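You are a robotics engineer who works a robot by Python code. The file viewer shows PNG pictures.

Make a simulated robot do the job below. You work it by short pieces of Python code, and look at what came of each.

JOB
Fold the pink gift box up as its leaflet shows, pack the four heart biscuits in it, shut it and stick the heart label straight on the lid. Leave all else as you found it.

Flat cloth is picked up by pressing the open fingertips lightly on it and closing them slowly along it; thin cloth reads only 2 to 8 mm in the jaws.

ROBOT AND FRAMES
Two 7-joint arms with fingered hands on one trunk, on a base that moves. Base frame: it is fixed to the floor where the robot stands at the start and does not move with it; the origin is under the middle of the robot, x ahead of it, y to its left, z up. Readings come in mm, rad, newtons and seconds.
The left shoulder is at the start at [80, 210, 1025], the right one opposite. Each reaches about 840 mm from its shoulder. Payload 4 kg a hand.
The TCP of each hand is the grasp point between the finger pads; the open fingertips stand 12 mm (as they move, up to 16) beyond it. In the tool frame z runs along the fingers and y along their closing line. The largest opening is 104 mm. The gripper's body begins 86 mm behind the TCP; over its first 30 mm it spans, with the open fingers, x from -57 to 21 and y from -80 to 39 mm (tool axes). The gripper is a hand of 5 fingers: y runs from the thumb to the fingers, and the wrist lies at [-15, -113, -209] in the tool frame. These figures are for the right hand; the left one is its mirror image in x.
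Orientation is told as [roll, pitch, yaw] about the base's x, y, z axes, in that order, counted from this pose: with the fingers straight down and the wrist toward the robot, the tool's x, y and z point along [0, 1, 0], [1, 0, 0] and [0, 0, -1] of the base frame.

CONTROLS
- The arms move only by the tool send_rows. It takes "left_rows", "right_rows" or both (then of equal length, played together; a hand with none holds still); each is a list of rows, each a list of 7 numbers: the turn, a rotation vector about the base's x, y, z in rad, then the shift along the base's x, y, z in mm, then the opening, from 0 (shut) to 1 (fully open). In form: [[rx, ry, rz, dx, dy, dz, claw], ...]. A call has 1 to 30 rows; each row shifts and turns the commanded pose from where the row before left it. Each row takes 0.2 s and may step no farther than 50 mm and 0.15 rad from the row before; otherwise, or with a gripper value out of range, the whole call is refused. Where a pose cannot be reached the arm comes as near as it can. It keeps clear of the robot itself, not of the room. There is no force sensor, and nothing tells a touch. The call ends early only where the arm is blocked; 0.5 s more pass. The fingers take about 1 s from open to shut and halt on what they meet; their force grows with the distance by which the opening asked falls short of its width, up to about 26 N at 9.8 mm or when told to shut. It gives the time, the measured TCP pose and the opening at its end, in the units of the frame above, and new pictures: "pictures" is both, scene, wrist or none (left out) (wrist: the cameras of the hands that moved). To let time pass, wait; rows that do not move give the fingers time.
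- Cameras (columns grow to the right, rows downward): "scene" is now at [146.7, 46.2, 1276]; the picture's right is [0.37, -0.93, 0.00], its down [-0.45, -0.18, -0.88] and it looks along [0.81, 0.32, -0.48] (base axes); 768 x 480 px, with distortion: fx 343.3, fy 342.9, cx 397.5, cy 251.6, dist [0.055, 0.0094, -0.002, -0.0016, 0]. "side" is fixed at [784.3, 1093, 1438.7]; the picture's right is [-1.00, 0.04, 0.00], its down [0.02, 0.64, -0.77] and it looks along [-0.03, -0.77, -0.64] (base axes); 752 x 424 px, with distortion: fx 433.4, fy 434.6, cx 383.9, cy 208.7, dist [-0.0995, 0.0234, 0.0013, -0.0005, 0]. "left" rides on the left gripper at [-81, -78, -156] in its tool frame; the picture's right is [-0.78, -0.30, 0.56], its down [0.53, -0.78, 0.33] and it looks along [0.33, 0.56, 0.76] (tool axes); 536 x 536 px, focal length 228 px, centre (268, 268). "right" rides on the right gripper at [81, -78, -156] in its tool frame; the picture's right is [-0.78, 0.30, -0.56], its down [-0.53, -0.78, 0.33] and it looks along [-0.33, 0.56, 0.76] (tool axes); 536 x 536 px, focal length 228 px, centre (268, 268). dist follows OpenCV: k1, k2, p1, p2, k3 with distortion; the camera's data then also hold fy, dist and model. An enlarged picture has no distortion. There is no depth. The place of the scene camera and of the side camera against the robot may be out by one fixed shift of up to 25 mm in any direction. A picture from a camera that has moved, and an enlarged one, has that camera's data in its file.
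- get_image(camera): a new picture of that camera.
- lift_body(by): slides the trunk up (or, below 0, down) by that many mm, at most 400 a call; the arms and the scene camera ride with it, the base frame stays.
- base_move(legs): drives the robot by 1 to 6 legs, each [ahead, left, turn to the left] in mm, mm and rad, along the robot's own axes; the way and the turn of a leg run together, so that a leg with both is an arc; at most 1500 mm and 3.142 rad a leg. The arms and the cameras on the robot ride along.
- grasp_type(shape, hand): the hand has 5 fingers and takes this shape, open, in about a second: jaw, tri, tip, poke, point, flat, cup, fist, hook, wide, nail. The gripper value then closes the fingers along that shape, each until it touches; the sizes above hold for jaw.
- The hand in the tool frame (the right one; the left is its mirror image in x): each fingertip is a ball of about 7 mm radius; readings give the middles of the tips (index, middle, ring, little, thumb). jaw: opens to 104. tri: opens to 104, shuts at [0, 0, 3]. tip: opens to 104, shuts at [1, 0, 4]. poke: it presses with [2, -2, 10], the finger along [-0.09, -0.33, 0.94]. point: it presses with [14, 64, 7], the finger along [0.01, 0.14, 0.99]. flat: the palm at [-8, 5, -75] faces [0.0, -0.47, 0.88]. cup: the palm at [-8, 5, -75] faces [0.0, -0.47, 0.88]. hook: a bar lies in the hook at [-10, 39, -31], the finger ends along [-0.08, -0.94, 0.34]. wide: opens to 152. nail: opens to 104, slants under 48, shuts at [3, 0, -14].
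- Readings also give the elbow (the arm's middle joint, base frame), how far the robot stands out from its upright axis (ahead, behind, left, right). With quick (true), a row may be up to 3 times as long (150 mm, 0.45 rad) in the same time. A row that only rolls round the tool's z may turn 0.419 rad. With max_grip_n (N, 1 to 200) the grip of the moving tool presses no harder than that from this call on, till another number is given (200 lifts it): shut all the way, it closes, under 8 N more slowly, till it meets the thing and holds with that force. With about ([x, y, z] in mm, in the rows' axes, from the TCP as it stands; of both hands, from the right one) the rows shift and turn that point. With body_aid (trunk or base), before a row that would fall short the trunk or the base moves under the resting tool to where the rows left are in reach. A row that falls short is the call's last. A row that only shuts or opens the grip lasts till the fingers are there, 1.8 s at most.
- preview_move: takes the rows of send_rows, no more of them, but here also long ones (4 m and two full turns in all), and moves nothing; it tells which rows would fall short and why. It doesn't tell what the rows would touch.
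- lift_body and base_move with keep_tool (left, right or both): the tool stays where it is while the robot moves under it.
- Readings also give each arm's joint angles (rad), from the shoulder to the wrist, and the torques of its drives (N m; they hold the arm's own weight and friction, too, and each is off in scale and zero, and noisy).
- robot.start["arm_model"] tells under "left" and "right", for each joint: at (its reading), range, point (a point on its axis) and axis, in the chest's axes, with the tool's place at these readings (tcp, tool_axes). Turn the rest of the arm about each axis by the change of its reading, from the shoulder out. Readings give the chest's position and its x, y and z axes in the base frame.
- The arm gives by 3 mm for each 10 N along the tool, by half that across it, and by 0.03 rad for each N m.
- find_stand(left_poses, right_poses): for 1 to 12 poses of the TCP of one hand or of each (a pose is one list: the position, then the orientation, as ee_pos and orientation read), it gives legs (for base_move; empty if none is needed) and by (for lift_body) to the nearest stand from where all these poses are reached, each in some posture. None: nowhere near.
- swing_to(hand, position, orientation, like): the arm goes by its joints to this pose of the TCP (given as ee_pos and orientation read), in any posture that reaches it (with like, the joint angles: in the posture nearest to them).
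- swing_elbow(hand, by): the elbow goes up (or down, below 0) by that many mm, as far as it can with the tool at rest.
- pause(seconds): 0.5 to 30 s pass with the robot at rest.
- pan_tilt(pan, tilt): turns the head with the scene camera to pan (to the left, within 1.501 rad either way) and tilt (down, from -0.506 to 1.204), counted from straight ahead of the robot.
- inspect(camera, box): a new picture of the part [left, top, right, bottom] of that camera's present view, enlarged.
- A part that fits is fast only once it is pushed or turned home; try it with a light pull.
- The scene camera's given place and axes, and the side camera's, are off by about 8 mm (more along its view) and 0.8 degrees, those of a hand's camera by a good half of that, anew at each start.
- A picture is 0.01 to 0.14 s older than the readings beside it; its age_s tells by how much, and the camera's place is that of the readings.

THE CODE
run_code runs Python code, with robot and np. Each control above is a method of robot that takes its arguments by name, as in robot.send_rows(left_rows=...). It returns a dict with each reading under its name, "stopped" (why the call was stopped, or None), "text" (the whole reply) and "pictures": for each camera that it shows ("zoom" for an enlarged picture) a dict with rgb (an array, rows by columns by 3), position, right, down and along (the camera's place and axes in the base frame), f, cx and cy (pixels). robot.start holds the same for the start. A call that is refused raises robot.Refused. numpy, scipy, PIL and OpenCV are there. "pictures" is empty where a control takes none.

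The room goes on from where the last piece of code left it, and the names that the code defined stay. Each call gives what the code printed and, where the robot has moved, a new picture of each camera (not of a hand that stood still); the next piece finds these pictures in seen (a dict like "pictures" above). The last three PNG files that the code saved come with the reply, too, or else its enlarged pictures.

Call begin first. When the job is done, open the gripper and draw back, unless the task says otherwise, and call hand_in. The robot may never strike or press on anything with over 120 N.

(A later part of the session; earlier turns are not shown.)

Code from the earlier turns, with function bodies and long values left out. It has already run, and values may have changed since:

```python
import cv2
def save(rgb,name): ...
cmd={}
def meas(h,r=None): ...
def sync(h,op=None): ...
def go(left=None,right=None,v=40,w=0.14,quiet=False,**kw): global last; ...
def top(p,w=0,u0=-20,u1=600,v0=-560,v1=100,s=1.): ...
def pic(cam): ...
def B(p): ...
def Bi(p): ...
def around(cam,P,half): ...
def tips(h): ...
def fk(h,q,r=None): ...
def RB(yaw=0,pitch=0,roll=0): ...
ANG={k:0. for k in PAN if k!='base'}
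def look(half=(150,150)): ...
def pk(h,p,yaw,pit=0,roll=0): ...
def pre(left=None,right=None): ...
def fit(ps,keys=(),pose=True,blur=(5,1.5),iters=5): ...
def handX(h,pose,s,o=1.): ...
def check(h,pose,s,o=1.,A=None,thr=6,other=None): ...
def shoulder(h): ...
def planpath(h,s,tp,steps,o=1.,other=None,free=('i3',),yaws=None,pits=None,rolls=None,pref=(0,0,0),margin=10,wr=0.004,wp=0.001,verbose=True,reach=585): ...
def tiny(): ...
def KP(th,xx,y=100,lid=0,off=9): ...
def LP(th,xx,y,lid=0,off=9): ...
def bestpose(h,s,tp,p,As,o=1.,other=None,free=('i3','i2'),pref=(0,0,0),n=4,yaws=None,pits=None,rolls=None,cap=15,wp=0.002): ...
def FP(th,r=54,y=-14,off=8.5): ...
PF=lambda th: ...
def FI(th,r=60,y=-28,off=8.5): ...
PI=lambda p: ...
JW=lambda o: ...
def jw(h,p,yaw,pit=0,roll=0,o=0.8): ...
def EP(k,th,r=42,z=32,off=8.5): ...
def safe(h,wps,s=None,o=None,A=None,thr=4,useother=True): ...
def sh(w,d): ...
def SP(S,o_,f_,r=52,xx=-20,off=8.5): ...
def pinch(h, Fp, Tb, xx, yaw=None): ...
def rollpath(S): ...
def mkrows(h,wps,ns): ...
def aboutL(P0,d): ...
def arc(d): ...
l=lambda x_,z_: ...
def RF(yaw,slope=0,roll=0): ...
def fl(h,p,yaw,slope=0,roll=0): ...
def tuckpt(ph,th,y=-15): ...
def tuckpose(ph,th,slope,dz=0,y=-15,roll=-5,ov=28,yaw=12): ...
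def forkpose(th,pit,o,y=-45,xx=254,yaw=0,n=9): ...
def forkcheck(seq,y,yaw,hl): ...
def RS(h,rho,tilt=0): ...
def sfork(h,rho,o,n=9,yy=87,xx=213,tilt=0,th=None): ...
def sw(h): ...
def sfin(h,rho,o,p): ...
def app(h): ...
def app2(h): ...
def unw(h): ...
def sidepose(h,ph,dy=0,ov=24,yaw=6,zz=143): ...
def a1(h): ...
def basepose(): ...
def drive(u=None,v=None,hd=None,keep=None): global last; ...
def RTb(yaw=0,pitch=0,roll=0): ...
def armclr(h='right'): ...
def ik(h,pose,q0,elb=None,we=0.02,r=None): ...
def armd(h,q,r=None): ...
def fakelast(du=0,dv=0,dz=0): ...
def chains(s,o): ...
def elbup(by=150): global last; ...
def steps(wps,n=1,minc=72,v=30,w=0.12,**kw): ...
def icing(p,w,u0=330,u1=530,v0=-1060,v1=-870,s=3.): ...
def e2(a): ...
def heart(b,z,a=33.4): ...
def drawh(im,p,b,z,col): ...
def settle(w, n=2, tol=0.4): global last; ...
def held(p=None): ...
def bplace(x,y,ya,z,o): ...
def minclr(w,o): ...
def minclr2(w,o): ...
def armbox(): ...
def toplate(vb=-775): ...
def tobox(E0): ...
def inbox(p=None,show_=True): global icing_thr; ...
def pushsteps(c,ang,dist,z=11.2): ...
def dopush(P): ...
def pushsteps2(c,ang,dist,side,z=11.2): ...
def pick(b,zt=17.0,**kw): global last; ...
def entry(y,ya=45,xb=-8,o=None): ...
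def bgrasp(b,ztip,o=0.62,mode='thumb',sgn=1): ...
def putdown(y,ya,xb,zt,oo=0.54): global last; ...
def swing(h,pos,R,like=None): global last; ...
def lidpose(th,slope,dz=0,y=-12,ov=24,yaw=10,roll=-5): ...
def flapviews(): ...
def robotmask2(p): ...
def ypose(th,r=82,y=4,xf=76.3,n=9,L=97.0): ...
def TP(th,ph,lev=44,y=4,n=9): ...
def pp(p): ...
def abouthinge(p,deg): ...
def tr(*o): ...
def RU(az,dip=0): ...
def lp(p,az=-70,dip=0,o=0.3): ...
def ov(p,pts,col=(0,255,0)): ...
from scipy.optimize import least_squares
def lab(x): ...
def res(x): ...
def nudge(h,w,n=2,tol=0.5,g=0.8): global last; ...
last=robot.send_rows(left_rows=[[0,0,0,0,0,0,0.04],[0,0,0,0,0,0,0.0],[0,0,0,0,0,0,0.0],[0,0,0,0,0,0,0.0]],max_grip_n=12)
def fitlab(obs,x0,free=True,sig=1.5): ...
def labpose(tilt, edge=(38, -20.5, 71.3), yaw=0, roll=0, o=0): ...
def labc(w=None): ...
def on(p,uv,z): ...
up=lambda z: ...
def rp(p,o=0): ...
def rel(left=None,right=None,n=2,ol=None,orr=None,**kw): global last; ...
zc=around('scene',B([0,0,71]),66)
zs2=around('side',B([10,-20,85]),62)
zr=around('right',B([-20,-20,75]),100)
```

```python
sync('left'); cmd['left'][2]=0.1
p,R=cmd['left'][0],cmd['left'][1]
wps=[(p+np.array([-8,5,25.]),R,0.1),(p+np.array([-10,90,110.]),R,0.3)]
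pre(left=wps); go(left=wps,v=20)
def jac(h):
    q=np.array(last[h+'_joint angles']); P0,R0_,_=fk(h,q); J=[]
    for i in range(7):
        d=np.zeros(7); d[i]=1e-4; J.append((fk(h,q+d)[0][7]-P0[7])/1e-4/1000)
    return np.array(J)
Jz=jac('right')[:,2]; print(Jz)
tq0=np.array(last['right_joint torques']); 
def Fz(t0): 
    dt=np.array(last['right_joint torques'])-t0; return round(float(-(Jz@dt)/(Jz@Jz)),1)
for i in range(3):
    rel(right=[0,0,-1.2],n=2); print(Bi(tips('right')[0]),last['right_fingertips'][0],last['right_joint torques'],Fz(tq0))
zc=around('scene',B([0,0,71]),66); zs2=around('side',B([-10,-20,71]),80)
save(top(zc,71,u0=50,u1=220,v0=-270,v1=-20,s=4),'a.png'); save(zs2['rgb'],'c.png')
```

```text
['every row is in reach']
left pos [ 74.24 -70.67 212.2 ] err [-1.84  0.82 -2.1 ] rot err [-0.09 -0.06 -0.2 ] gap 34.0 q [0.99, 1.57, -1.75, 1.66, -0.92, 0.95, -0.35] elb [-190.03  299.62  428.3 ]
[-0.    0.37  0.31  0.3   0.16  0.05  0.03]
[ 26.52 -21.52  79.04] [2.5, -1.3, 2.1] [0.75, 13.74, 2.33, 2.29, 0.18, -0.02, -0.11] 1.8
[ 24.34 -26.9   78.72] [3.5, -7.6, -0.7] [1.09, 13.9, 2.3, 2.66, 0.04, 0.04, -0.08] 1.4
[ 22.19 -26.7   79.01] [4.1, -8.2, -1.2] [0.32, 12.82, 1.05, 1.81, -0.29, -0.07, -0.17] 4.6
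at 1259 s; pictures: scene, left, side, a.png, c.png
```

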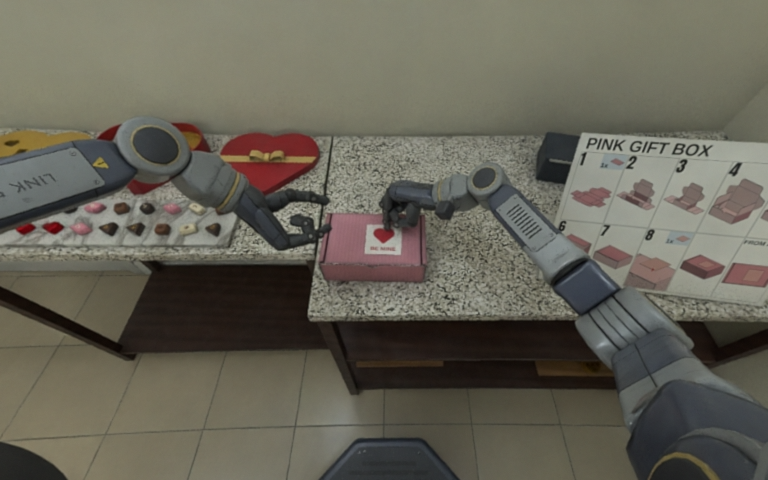

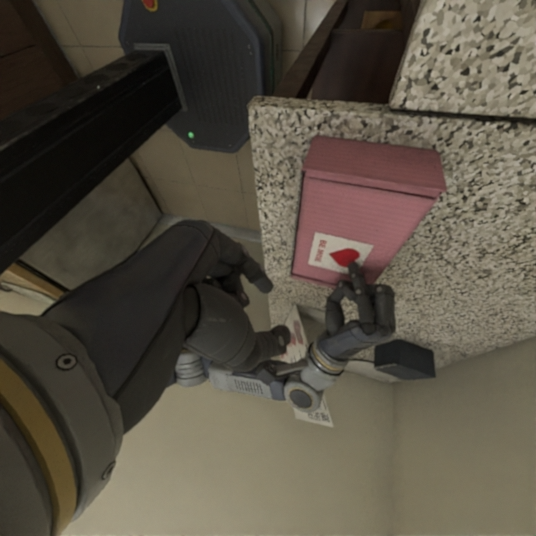

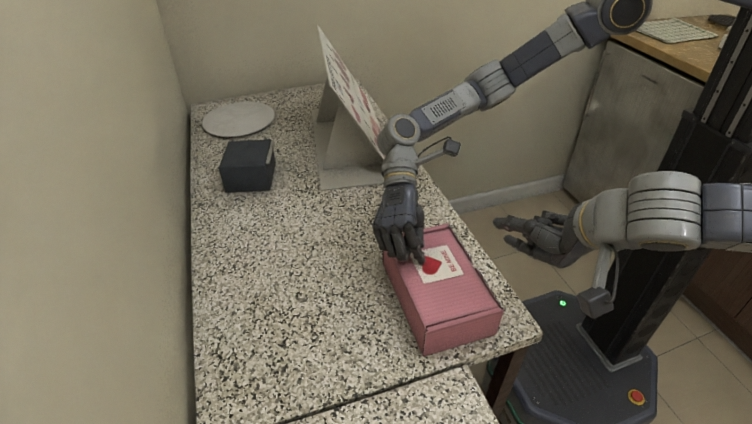

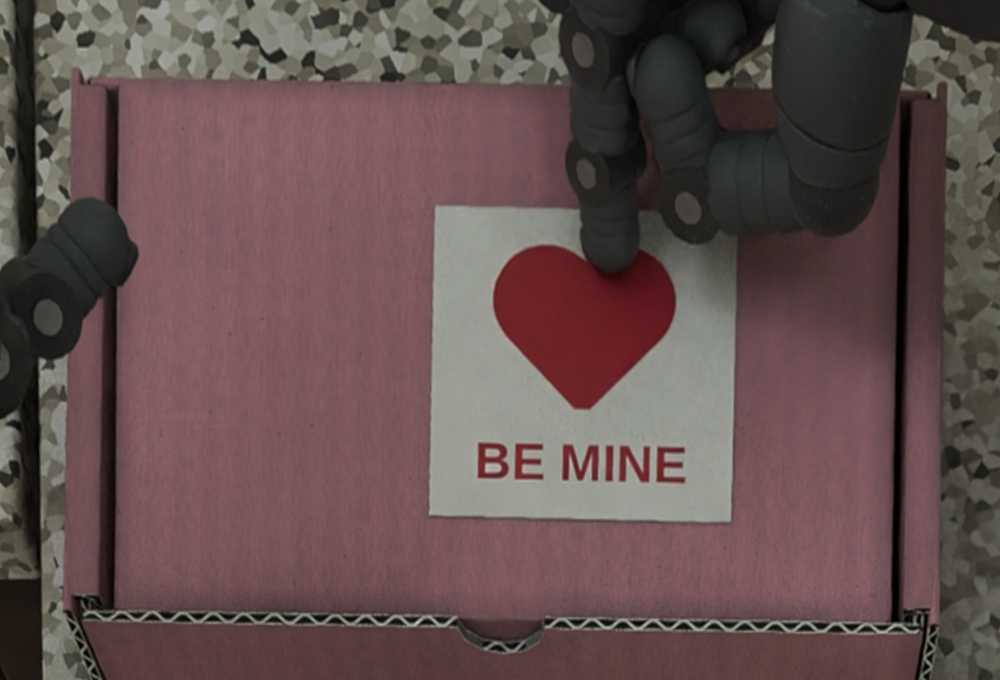

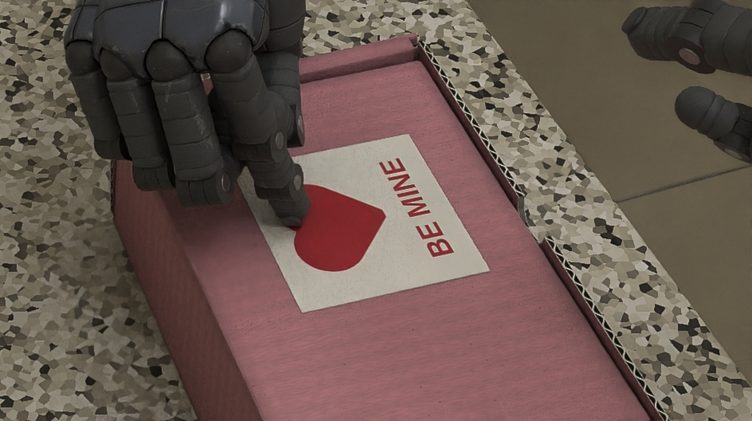

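```python
rel(right=[0,0,25],n=5); sync('right'); cmd['right'][2]=0
f=np.array([-0.09,-0.33,0.94])
r=least_squares(lambda a:(RB(40,a[0],a[1])@f)[:2],[0,0]); print(r.x, RB(40,*r.x)@f, RB(52,-18,24)@f)
PR=r.x
def rv_(p,yaw=40): 
    w=pk('right',p,yaw,*PR); return (w[0],w[1],0)
print(check('right',rv_([0,-20,77]),'poke',0,thr=15)); pre(right=[rv_([0,-20,110]),rv_([-26,6,77]),rv_([26,-46,77])])
print(last['right_fingertips'][0])
zc=around('scene',B([0,0,71]),66); zs2=around('side',B([-10,-20,71]),80)
save(top(zc,71,u0=50,u1=220,v0=-270,v1=-20,s=4),'a.png'); save(zs2['rgb'],'c.png')
```

```text
[-19.26   5.47] [-0. -0. -1.] [-0.26  0.16 -0.95]
i3-lid:-1 i2-lid:13
['every row is in reach']
[3.0, -2.1, 2.6]
at 1261 s; pictures: scene, right, side, a.png, c.png
```

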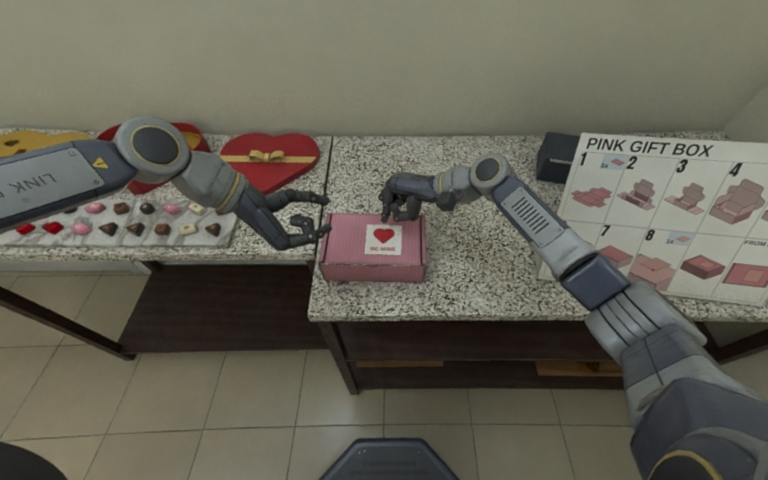

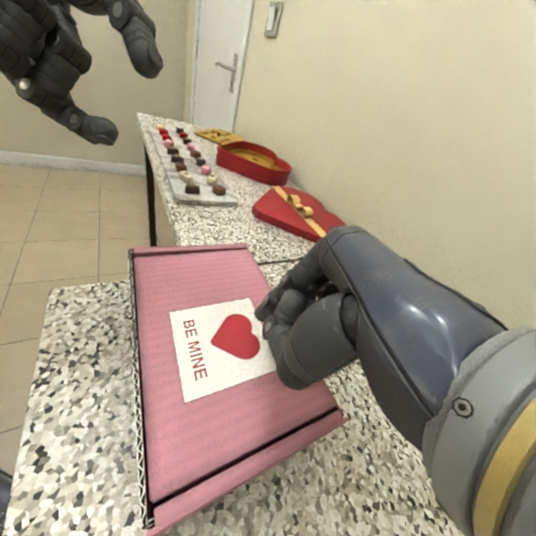

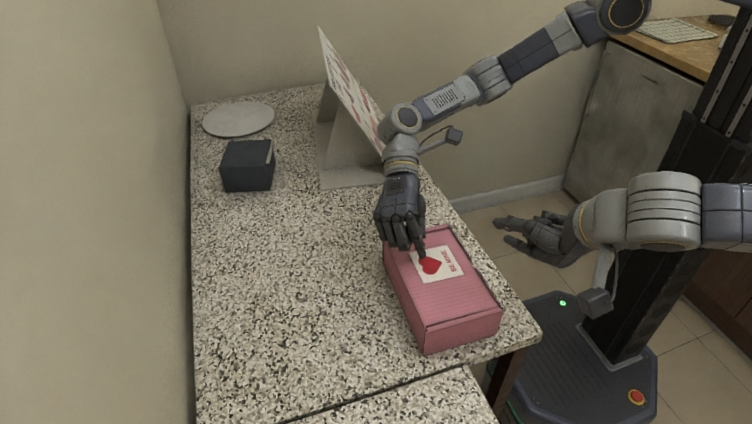

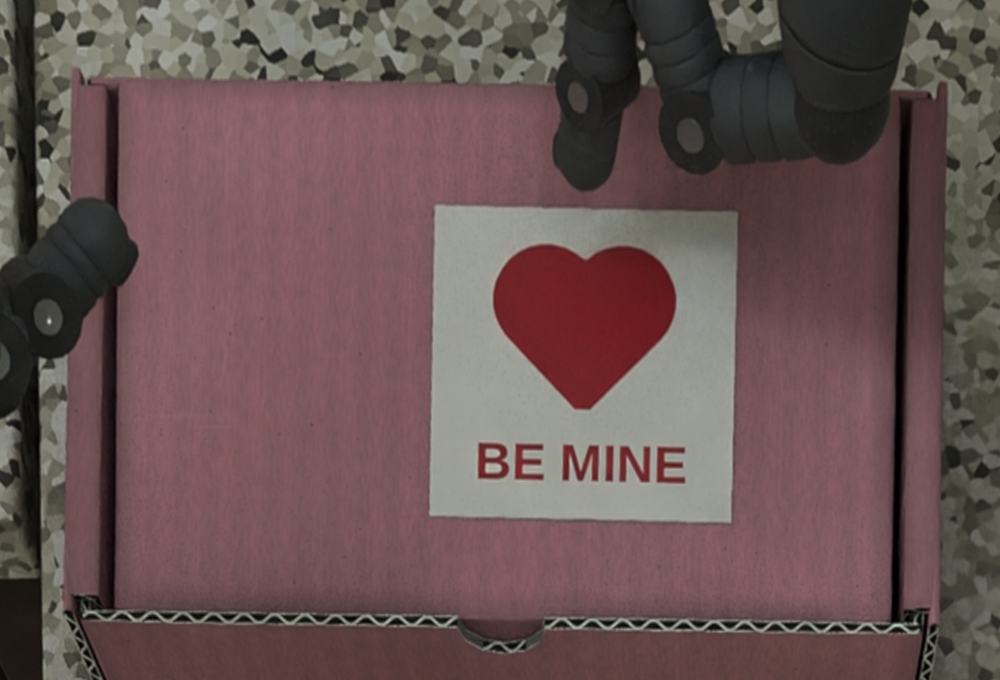

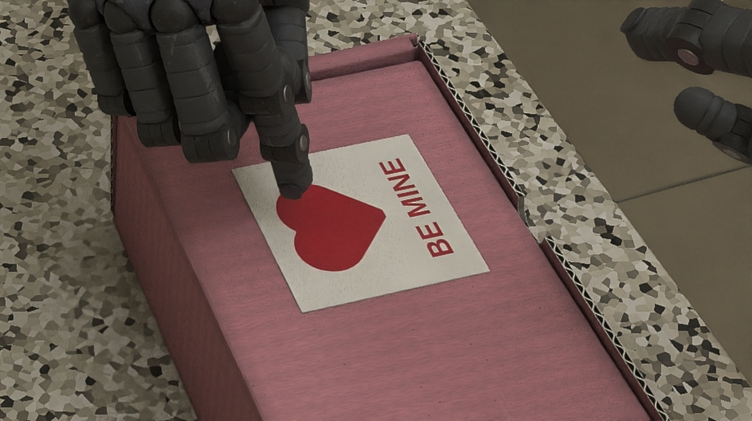

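```python
ps=look((110,110)); fit(ps,keys=('lid',),pose=False)
PR=np.array([-23,5.5])
def press(x,y,F=6,zmin=70.5,hold=1.0):
    global last,Jz
    go(right=[rv_([x,y,92]),rv_([x,y,81])],v=10,w=0.1,quiet=True)
    Jz=jac('right')[:,2]; rel(right=[0,0,-1.0],n=2); t0=np.array(last['right_joint torques']); z=80.; log=[]
    while z>zmin:
        rel(right=[0,0,-1.0],n=1); z-=1; f_=Fz(t0); log.append((round(Bi(tips('right')[0])[2],1),f_))
        if f_>=F: break
    last=robot.pause(seconds=hold)
    print((x,y),'cmd z',z,[(float(a),b) for a,b in log],'tip',Bi(tips('right')[0]),last['right_fingertips'][0],Fz(t0))
    rel(right=[0,0,92-z],n=4); sync('right'); cmd['right'][2]=0
go(right=[rv_([5,-20,105])],v=10,w=0.08,quiet=True)
press(-1,-20)
zc=around('scene',B([0,0,71]),66); zs2=around('side',B([-10,-20,71]),80)
save(top(zc,71,u0=50,u1=220,v0=-270,v1=-20,s=4),'a.png'); save(zs2['rgb'],'c.png')
```

```text
BOX [ 133.  -145.4] -1.15 {'lid': 112.6} cost 2711
(-1, -20) cmd z 70.0 [(80.3, 0.5), (78.8, 0.2), (78.8, -0.6), (76.3, -0.7), (77.1, 1.2), (76.2, 0.0), (74.9, 1.0), (75.5, 1.8), (75.4, 4.9), (76.0, 5.7)] tip [ -0.1  -20.33  74.34] [1.7, -0.4, 4.1] 6.0
at 1271 s; pictures: scene, right, side, a.png, c.png
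```

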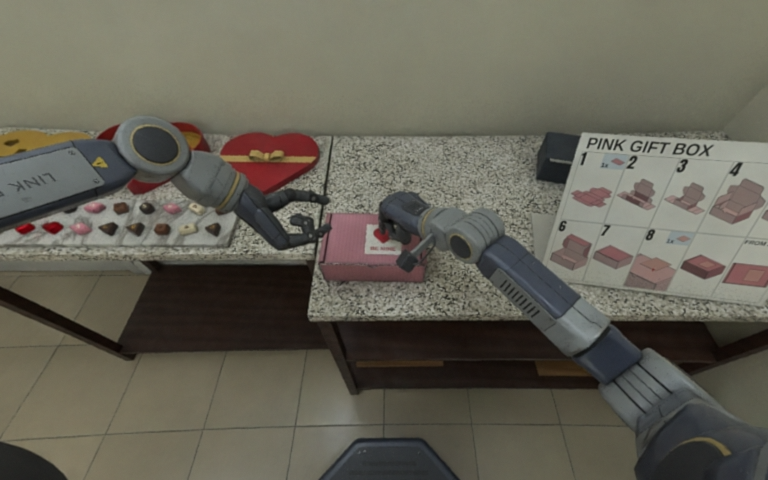

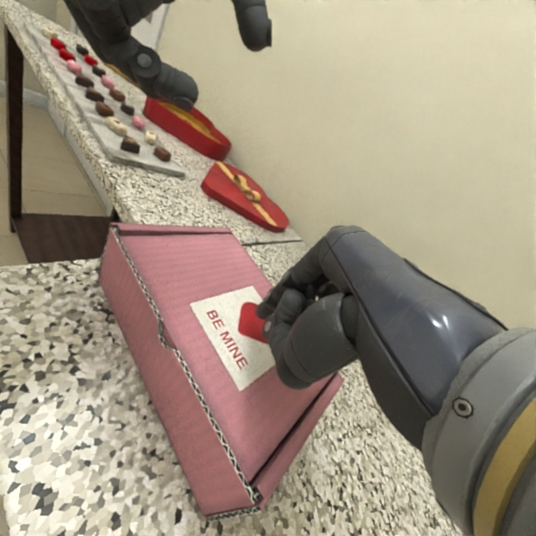

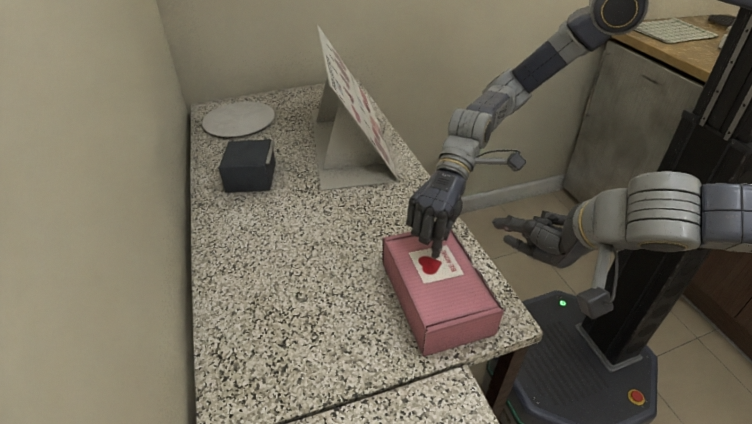

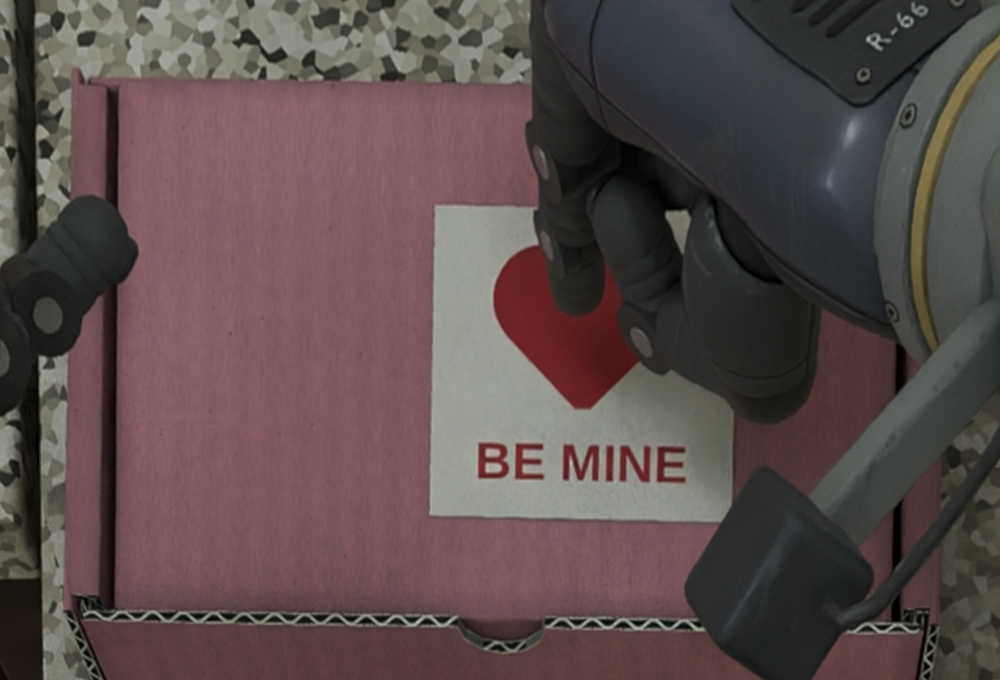

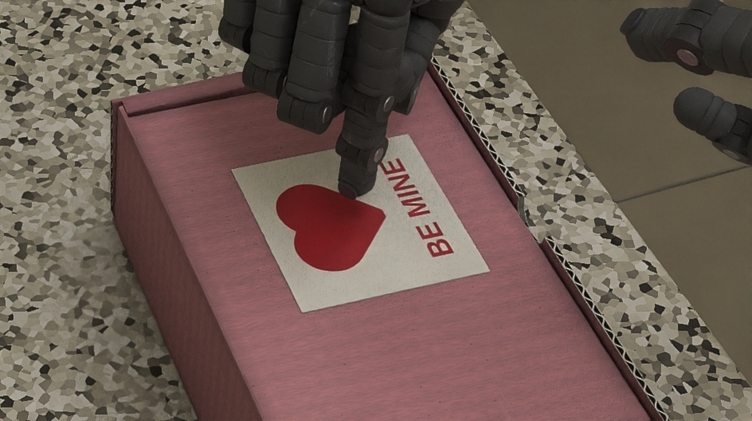

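```python
ANG['lid']=91.5
for x,y in [(27,8),(27,-48),(-29,-48),(-29,8),(-1,8),(27,-20),(-1,-48),(-29,-20)]:
    press(x,y,F=6,zmin=(69.5 if x<-10 else 70.5),hold=0.7)
go(right=[rv_([10,-60,150])],v=15,quiet=True)
zc=around('scene',B([0,0,71]),66); zs2=around('side',B([-10,-20,71]),80)
save(top(zc,71,u0=50,u1=220,v0=-270,v1=-20,s=4),'a.png'); save(zs2['rgb'],'c.png')
```

```text
(27, 8) cmd z 71.0 [(79.8, -0.3), (78.1, -0.4), (77.5, -0.4), (77.5, 0.2), (74.9, 2.4), (76.5, 3.1), (76.5, 4.3), (76.3, 5.3), (77.1, 7.2)] tip [29.8   9.42 76.21] [2.2, 0.9, 2.8] 7.0
(27, -48) cmd z 70.0 [(79.1, 0.2), (77.1, 0.5), (77.2, 0.6), (75.3, 1.0), (74.9, 0.9), (75.4, 2.7), (76.4, 3.6), (75.3, 5.9), (75.7, 5.7), (75.1, 6.9)] tip [ 27.76 -48.46  76.16] [1.9, 1.0, 2.2] 5.9
(-29, -48) cmd z 69.0 [(79.0, 0.3), (78.1, 0.3), (76.6, 0.0), (76.6, -0.2), (75.9, -0.0), (74.6, 0.0), (72.9, 2.1), (73.4, 2.8), (73.4, 3.6), (73.9, 5.4), (73.8, 6.3)] tip [-28.43 -48.24  73.82] [1.8, 1.0, 3.1] 6.6
(-29, 8) cmd z 69.0 [(78.9, -0.6), (77.9, -0.9), (76.9, -0.6), (76.6, -1.2), (75.5, -0.8), (73.7, 0.1), (73.5, 2.2), (73.3, 3.2), (74.4, 3.5), (74.4, 5.1), (74.3, 6.0)] tip [-26.25   8.19  75.08] [1.4, 1.8, 2.7] 6.8
(-1, 8) cmd z 70.0 [(80.8, 0.2), (78.8, 0.7), (79.0, -0.3), (78.3, 0.2), (76.8, -0.1), (76.1, 2.6), (76.0, 3.3), (75.9, 4.2), (75.9, 5.5), (75.9, 7.1)] tip [-1.35  9.48 75.55] [3.4, -0.7, 1.5] 6.7
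(27, -20) cmd z 71.0 [(78.4, -0.1), (77.2, -0.2), (77.1, -0.0), (76.4, 0.2), (75.9, 0.5), (75.9, 0.2), (76.1, 2.0), (75.8, 3.6), (75.5, 6.3)] tip [ 28.27 -20.96  75.42] [2.2, 0.2, 3.0] 5.5
(-1, -48) cmd z 72.0 [(76.6, -0.6), (75.7, -0.5), (75.2, -0.2), (74.4, 1.3), (74.0, 1.7), (76.4, 4.3), (76.3, 4.9), (75.3, 6.4)] tip [ -0.32 -50.12  75.02] [1.9, 1.3, 2.9] 6.3
(-29, -20) cmd z 69.0 [(80.4, 0.5), (79.0, 1.0), (77.4, 0.1), (76.9, 0.3), (76.1, 0.7), (74.2, 0.9), (74.1, 0.7), (74.6, 1.4), (74.8, 2.7), (73.5, 3.3), (72.8, 6.5)] tip [-28.67 -20.91  72.79] [2.2, 1.2, 3.6] 6.8
at 1348 s; pictures: scene, right, side, a.png, c.png
```

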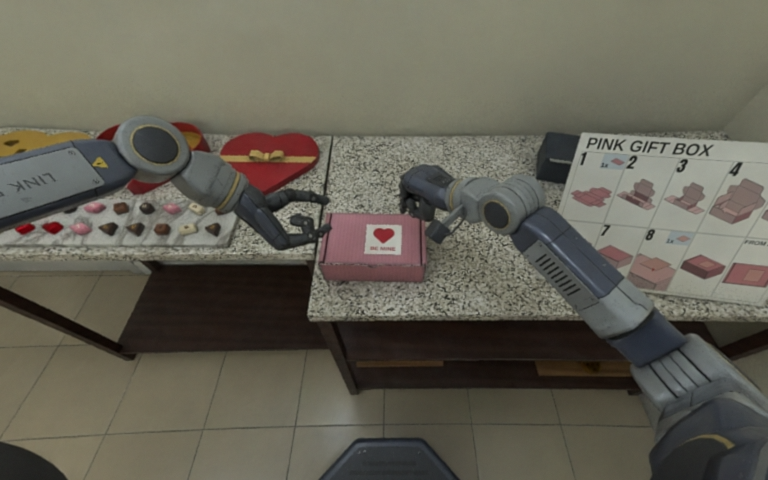

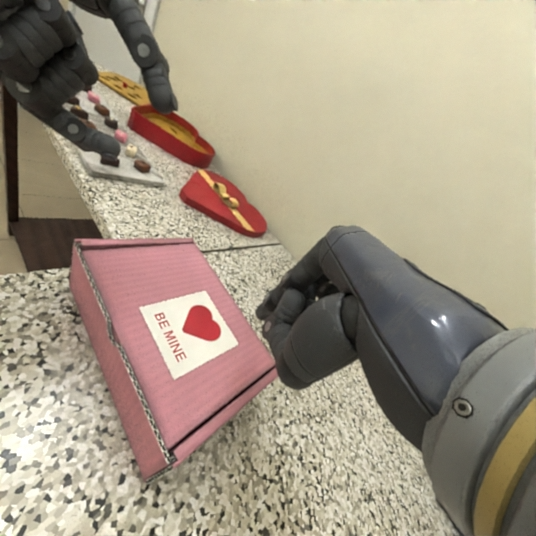

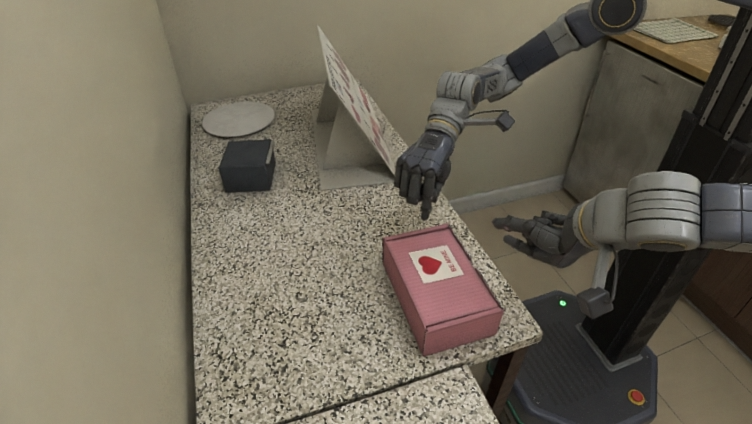

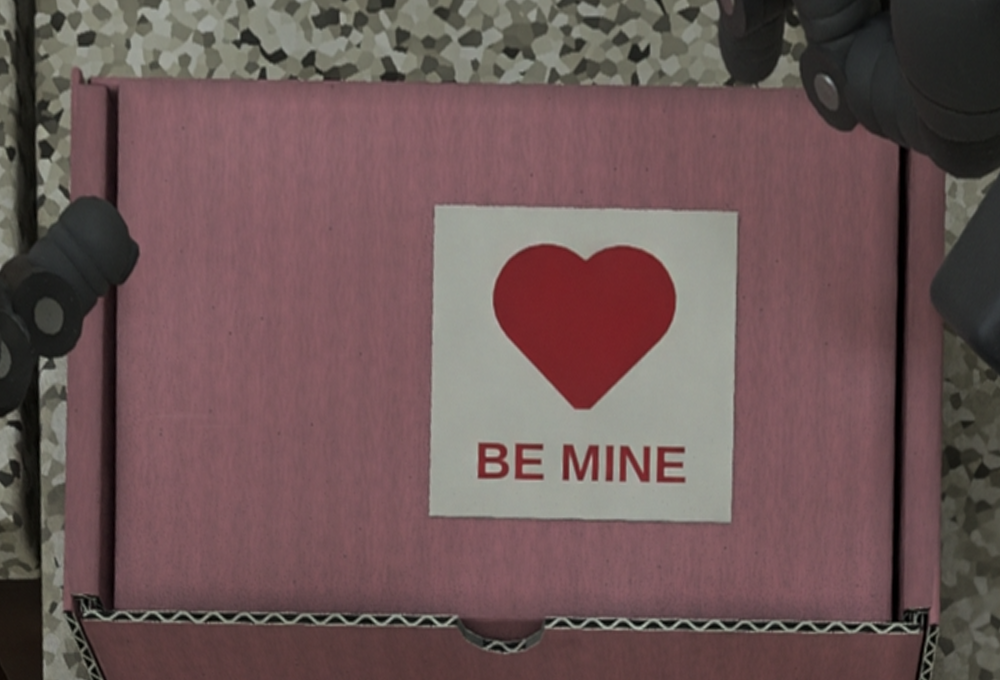

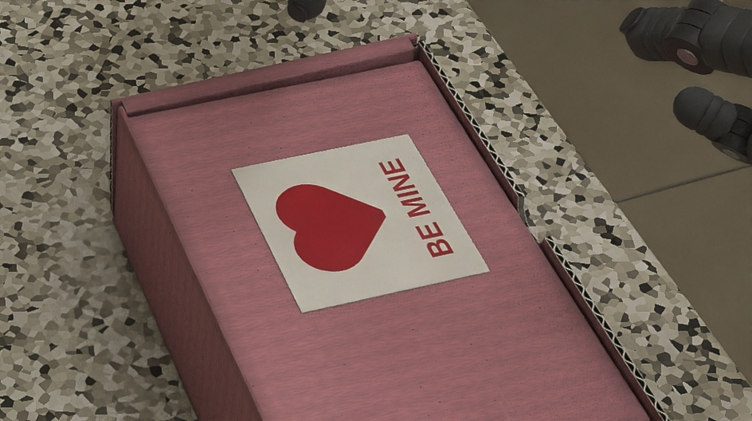

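```python
ref=top(zc,71,u0=50,u1=220,v0=-270,v1=-20,s=4)
go(right=[rv_([4,-16,92]),rv_([4,-16,80])],v=12,quiet=True)
Jz=jac('right')[:,2]; t0=np.array(last['right_joint torques']); z=80
while z>71:
    rel(right=[0,0,-1.0],n=1); z-=1
    if Fz(t0)>=2.2 and z<76: break
print(z,Fz(t0),Bi(tips('right')[0]))
for i in range(2):
    rel(right=[-2.3,-1.9,-0.1],n=3)
    J=jac('right'); dt=np.array(last['right_joint torques'])-t0
    print(Bi(tips('right')[0]),last['right_fingertips'][0],np.linalg.lstsq(J,dt,rcond=None)[0])
rel(right=[0,0,20],n=5); sync('right'); cmd['right'][2]=0
go(right=[rv_([10,-60,150])],v=15,quiet=True)
zc2=around('scene',B([0,0,71]),66); im=top(zc2,71,u0=50,u1=220,v0=-270,v1=-20,s=4)
def shift(a,b,x0,y0,x1,y1):
    g=lambda i:cv2.cvtColor(i[y0:y1,x0:x1],cv2.COLOR_RGB2GRAY).astype(np.float32)
    w=np.eye(2,3,dtype=np.float32); cc,w=cv2.findTransformECC(g(a),g(b),w,cv2.MOTION_TRANSLATION); return w[:,2]/4
print('label',shift(ref,im,420,190,750,535),'box',shift(ref,im,80,590,920,670))
save(im,'a.png')
```

```text
72 4.2 [  4.62 -15.61  76.31]
[  5.59 -16.33  76.38] [2.0, 3.0, 3.7] [-1.59 -0.73 -3.92]
[  0.33 -20.78  76.33] [3.3, -1.1, 1.9] [-3.49 -1.94 -3.56]
label [ 0.01 -0.03] box [ 0.01 -0.02]
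at 1360 s; pictures: scene, side, a.png
```

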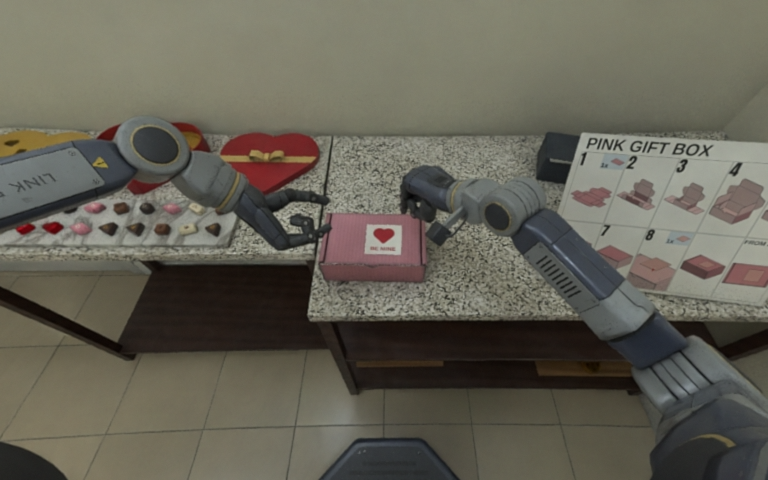

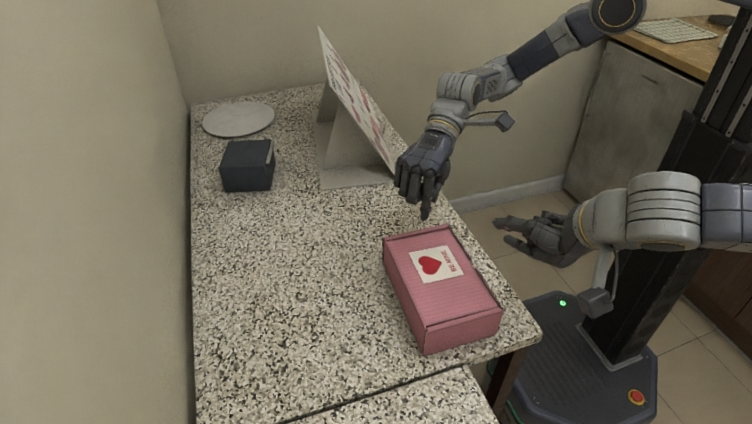

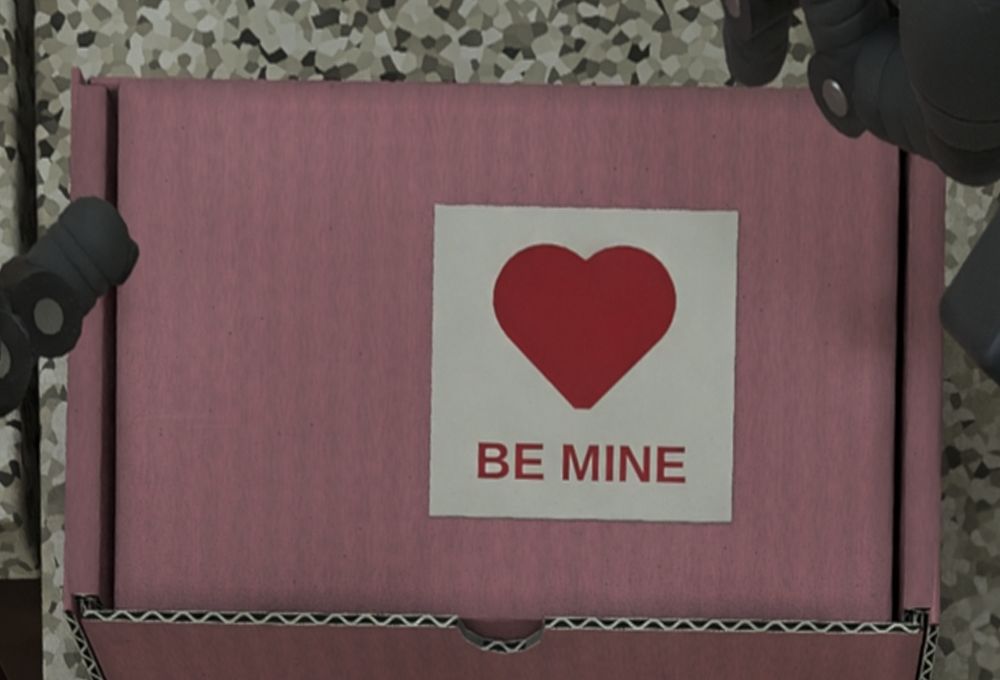

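```python
sync('left'); sync('right'); cmd['right'][2]=0; cmd['left'][2]=0.3
pl,Rl_=cmd['left'][0],cmd['left'][1]; pr,Rr=cmd['right'][0],cmd['right'][1]
wl=[(pl+np.array([-10,40,90.]),Rl_,1.0)]; wr=[(pr+np.array([-70,-70,150.]),Rr,0)]
pre(left=wl,right=wr)
go(left=wl,right=wr,v=20); print(armclr('right'))
last=robot.grasp_type(shape='jaw',hand='right'); sync('right')
last=robot.send_rows(left_rows=[[0,0,0,0,0,0,1.0]]*3,right_rows=[[0,0,0,0,0,0,1.0]]*3,max_grip_n=200)
last=robot.pause(seconds=5)
print(last['left_finger_gap'],last['right_finger_gap'],last['t'])
ps_=pic('side'); s0=robot.start['pictures']['side']['rgb']
save(np.vstack([s0,ps_['rgb']]),'a.png')
zs2=around('side',B([0,0,40]),100); zc2=around('scene',B([0,0,40]),75)
save(zs2['rgb'],'b.png'); save(zc2['rgb'],'c.png')
```

```text
['every row is in reach']
left pos [ 65.73 -30.44 301.6 ] err [ 0.32  0.17 -0.7 ] rot err [ 0.06  0.06 -0.02] gap 96.2 q [1.12, 1.73, -1.57, 1.67, -0.76, 1.16, -0.35] elb [-226.93  310.25  477.8 ]
right pos [  71.77 -279.34  301.5 ] err [-0.85 -0.64  0.5 ] rot err [-0.07  0.09  0.  ] gap 0.0 q [0.99, 1.05, -1.09, 2.02, 1.2, -1.13, 0.13] elb [-208.07 -609.32  270.2 ]
leaflet 284 wall 547 elbow [-208. -609.  269.] wrist [ -53. -424.  448.]
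96.2 96.5 1369.0
at 1370 s; pictures: scene, right, left, side, a.png, b.png, c.png
```

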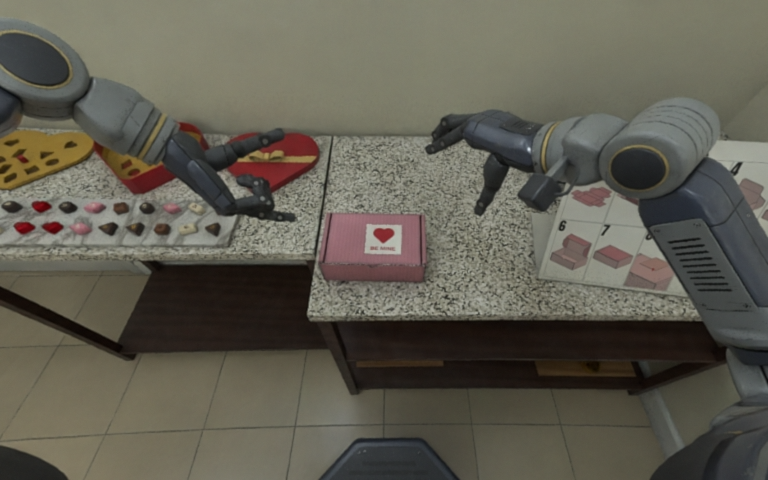

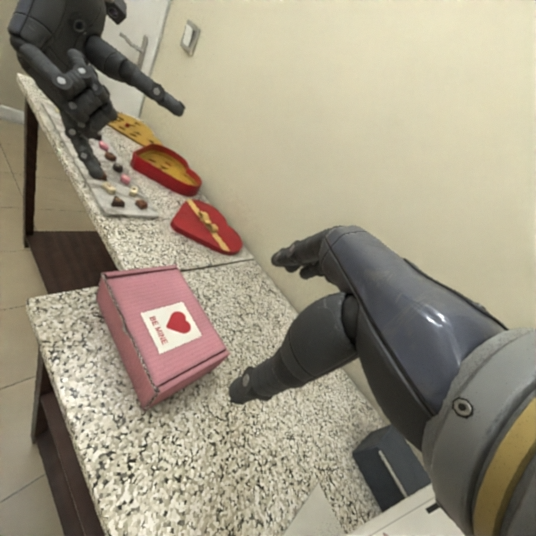

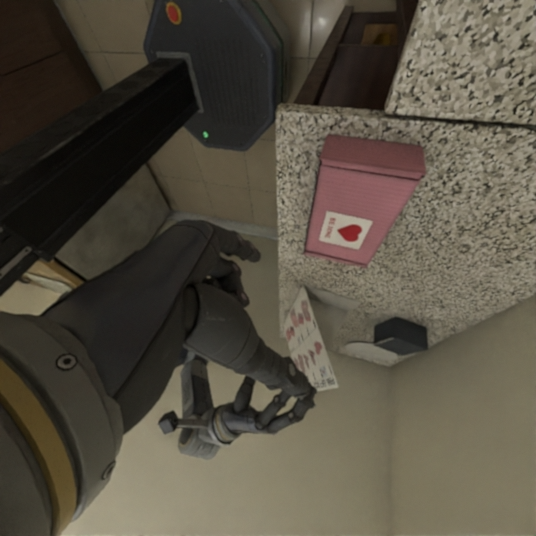

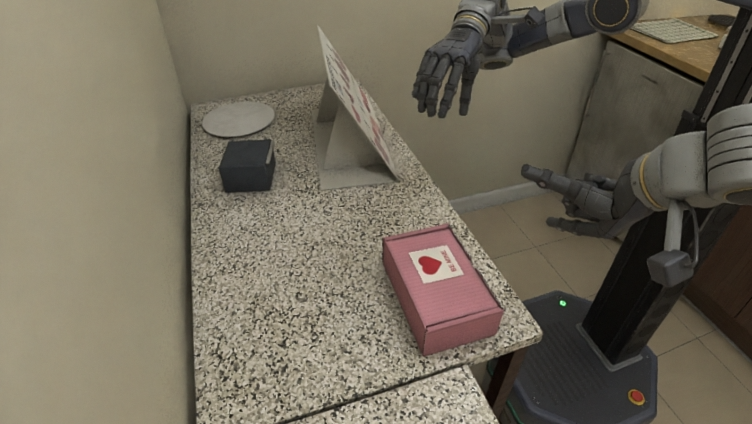

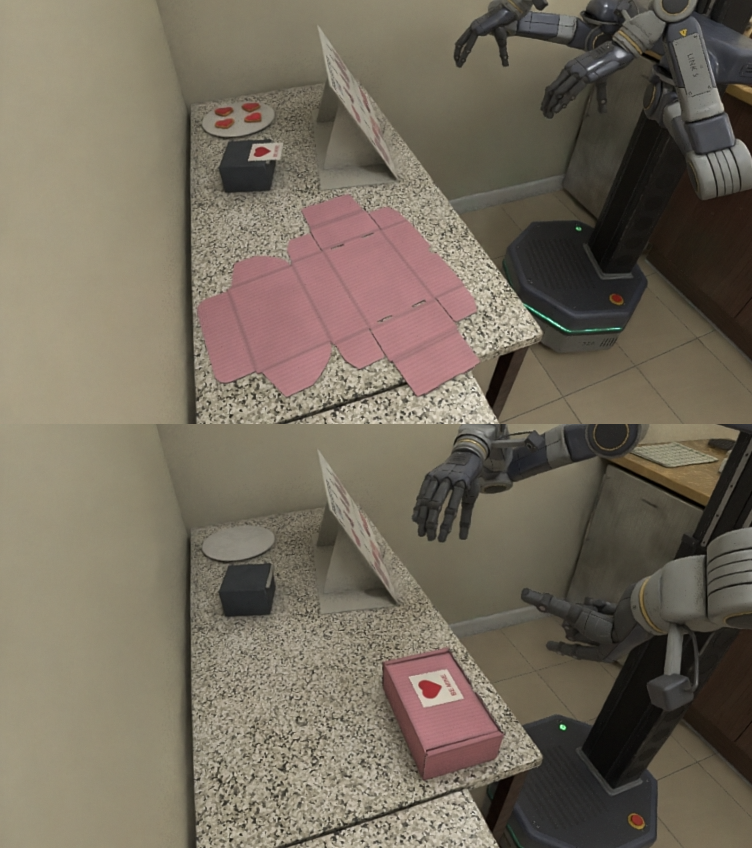

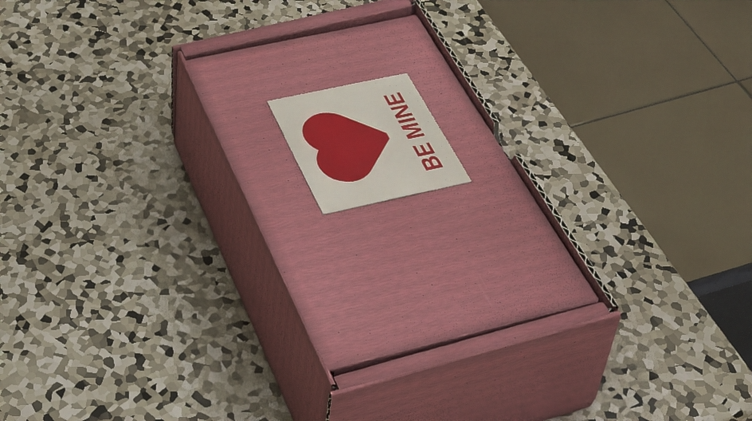

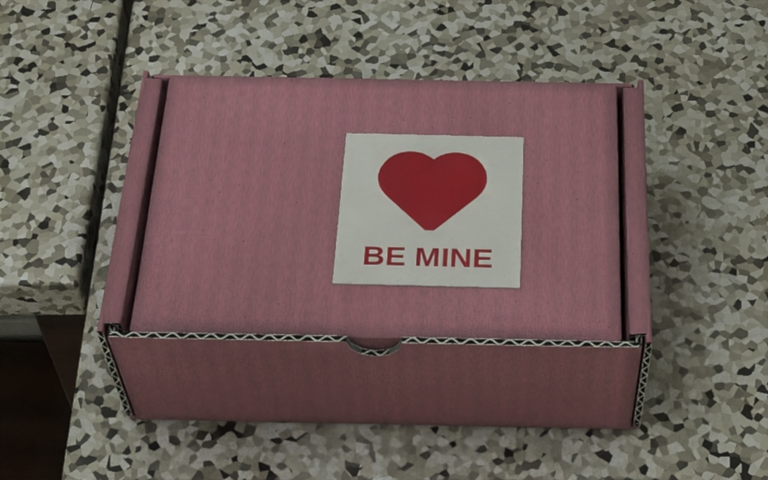

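Request:
hand_in()

```text
Handed in.
```

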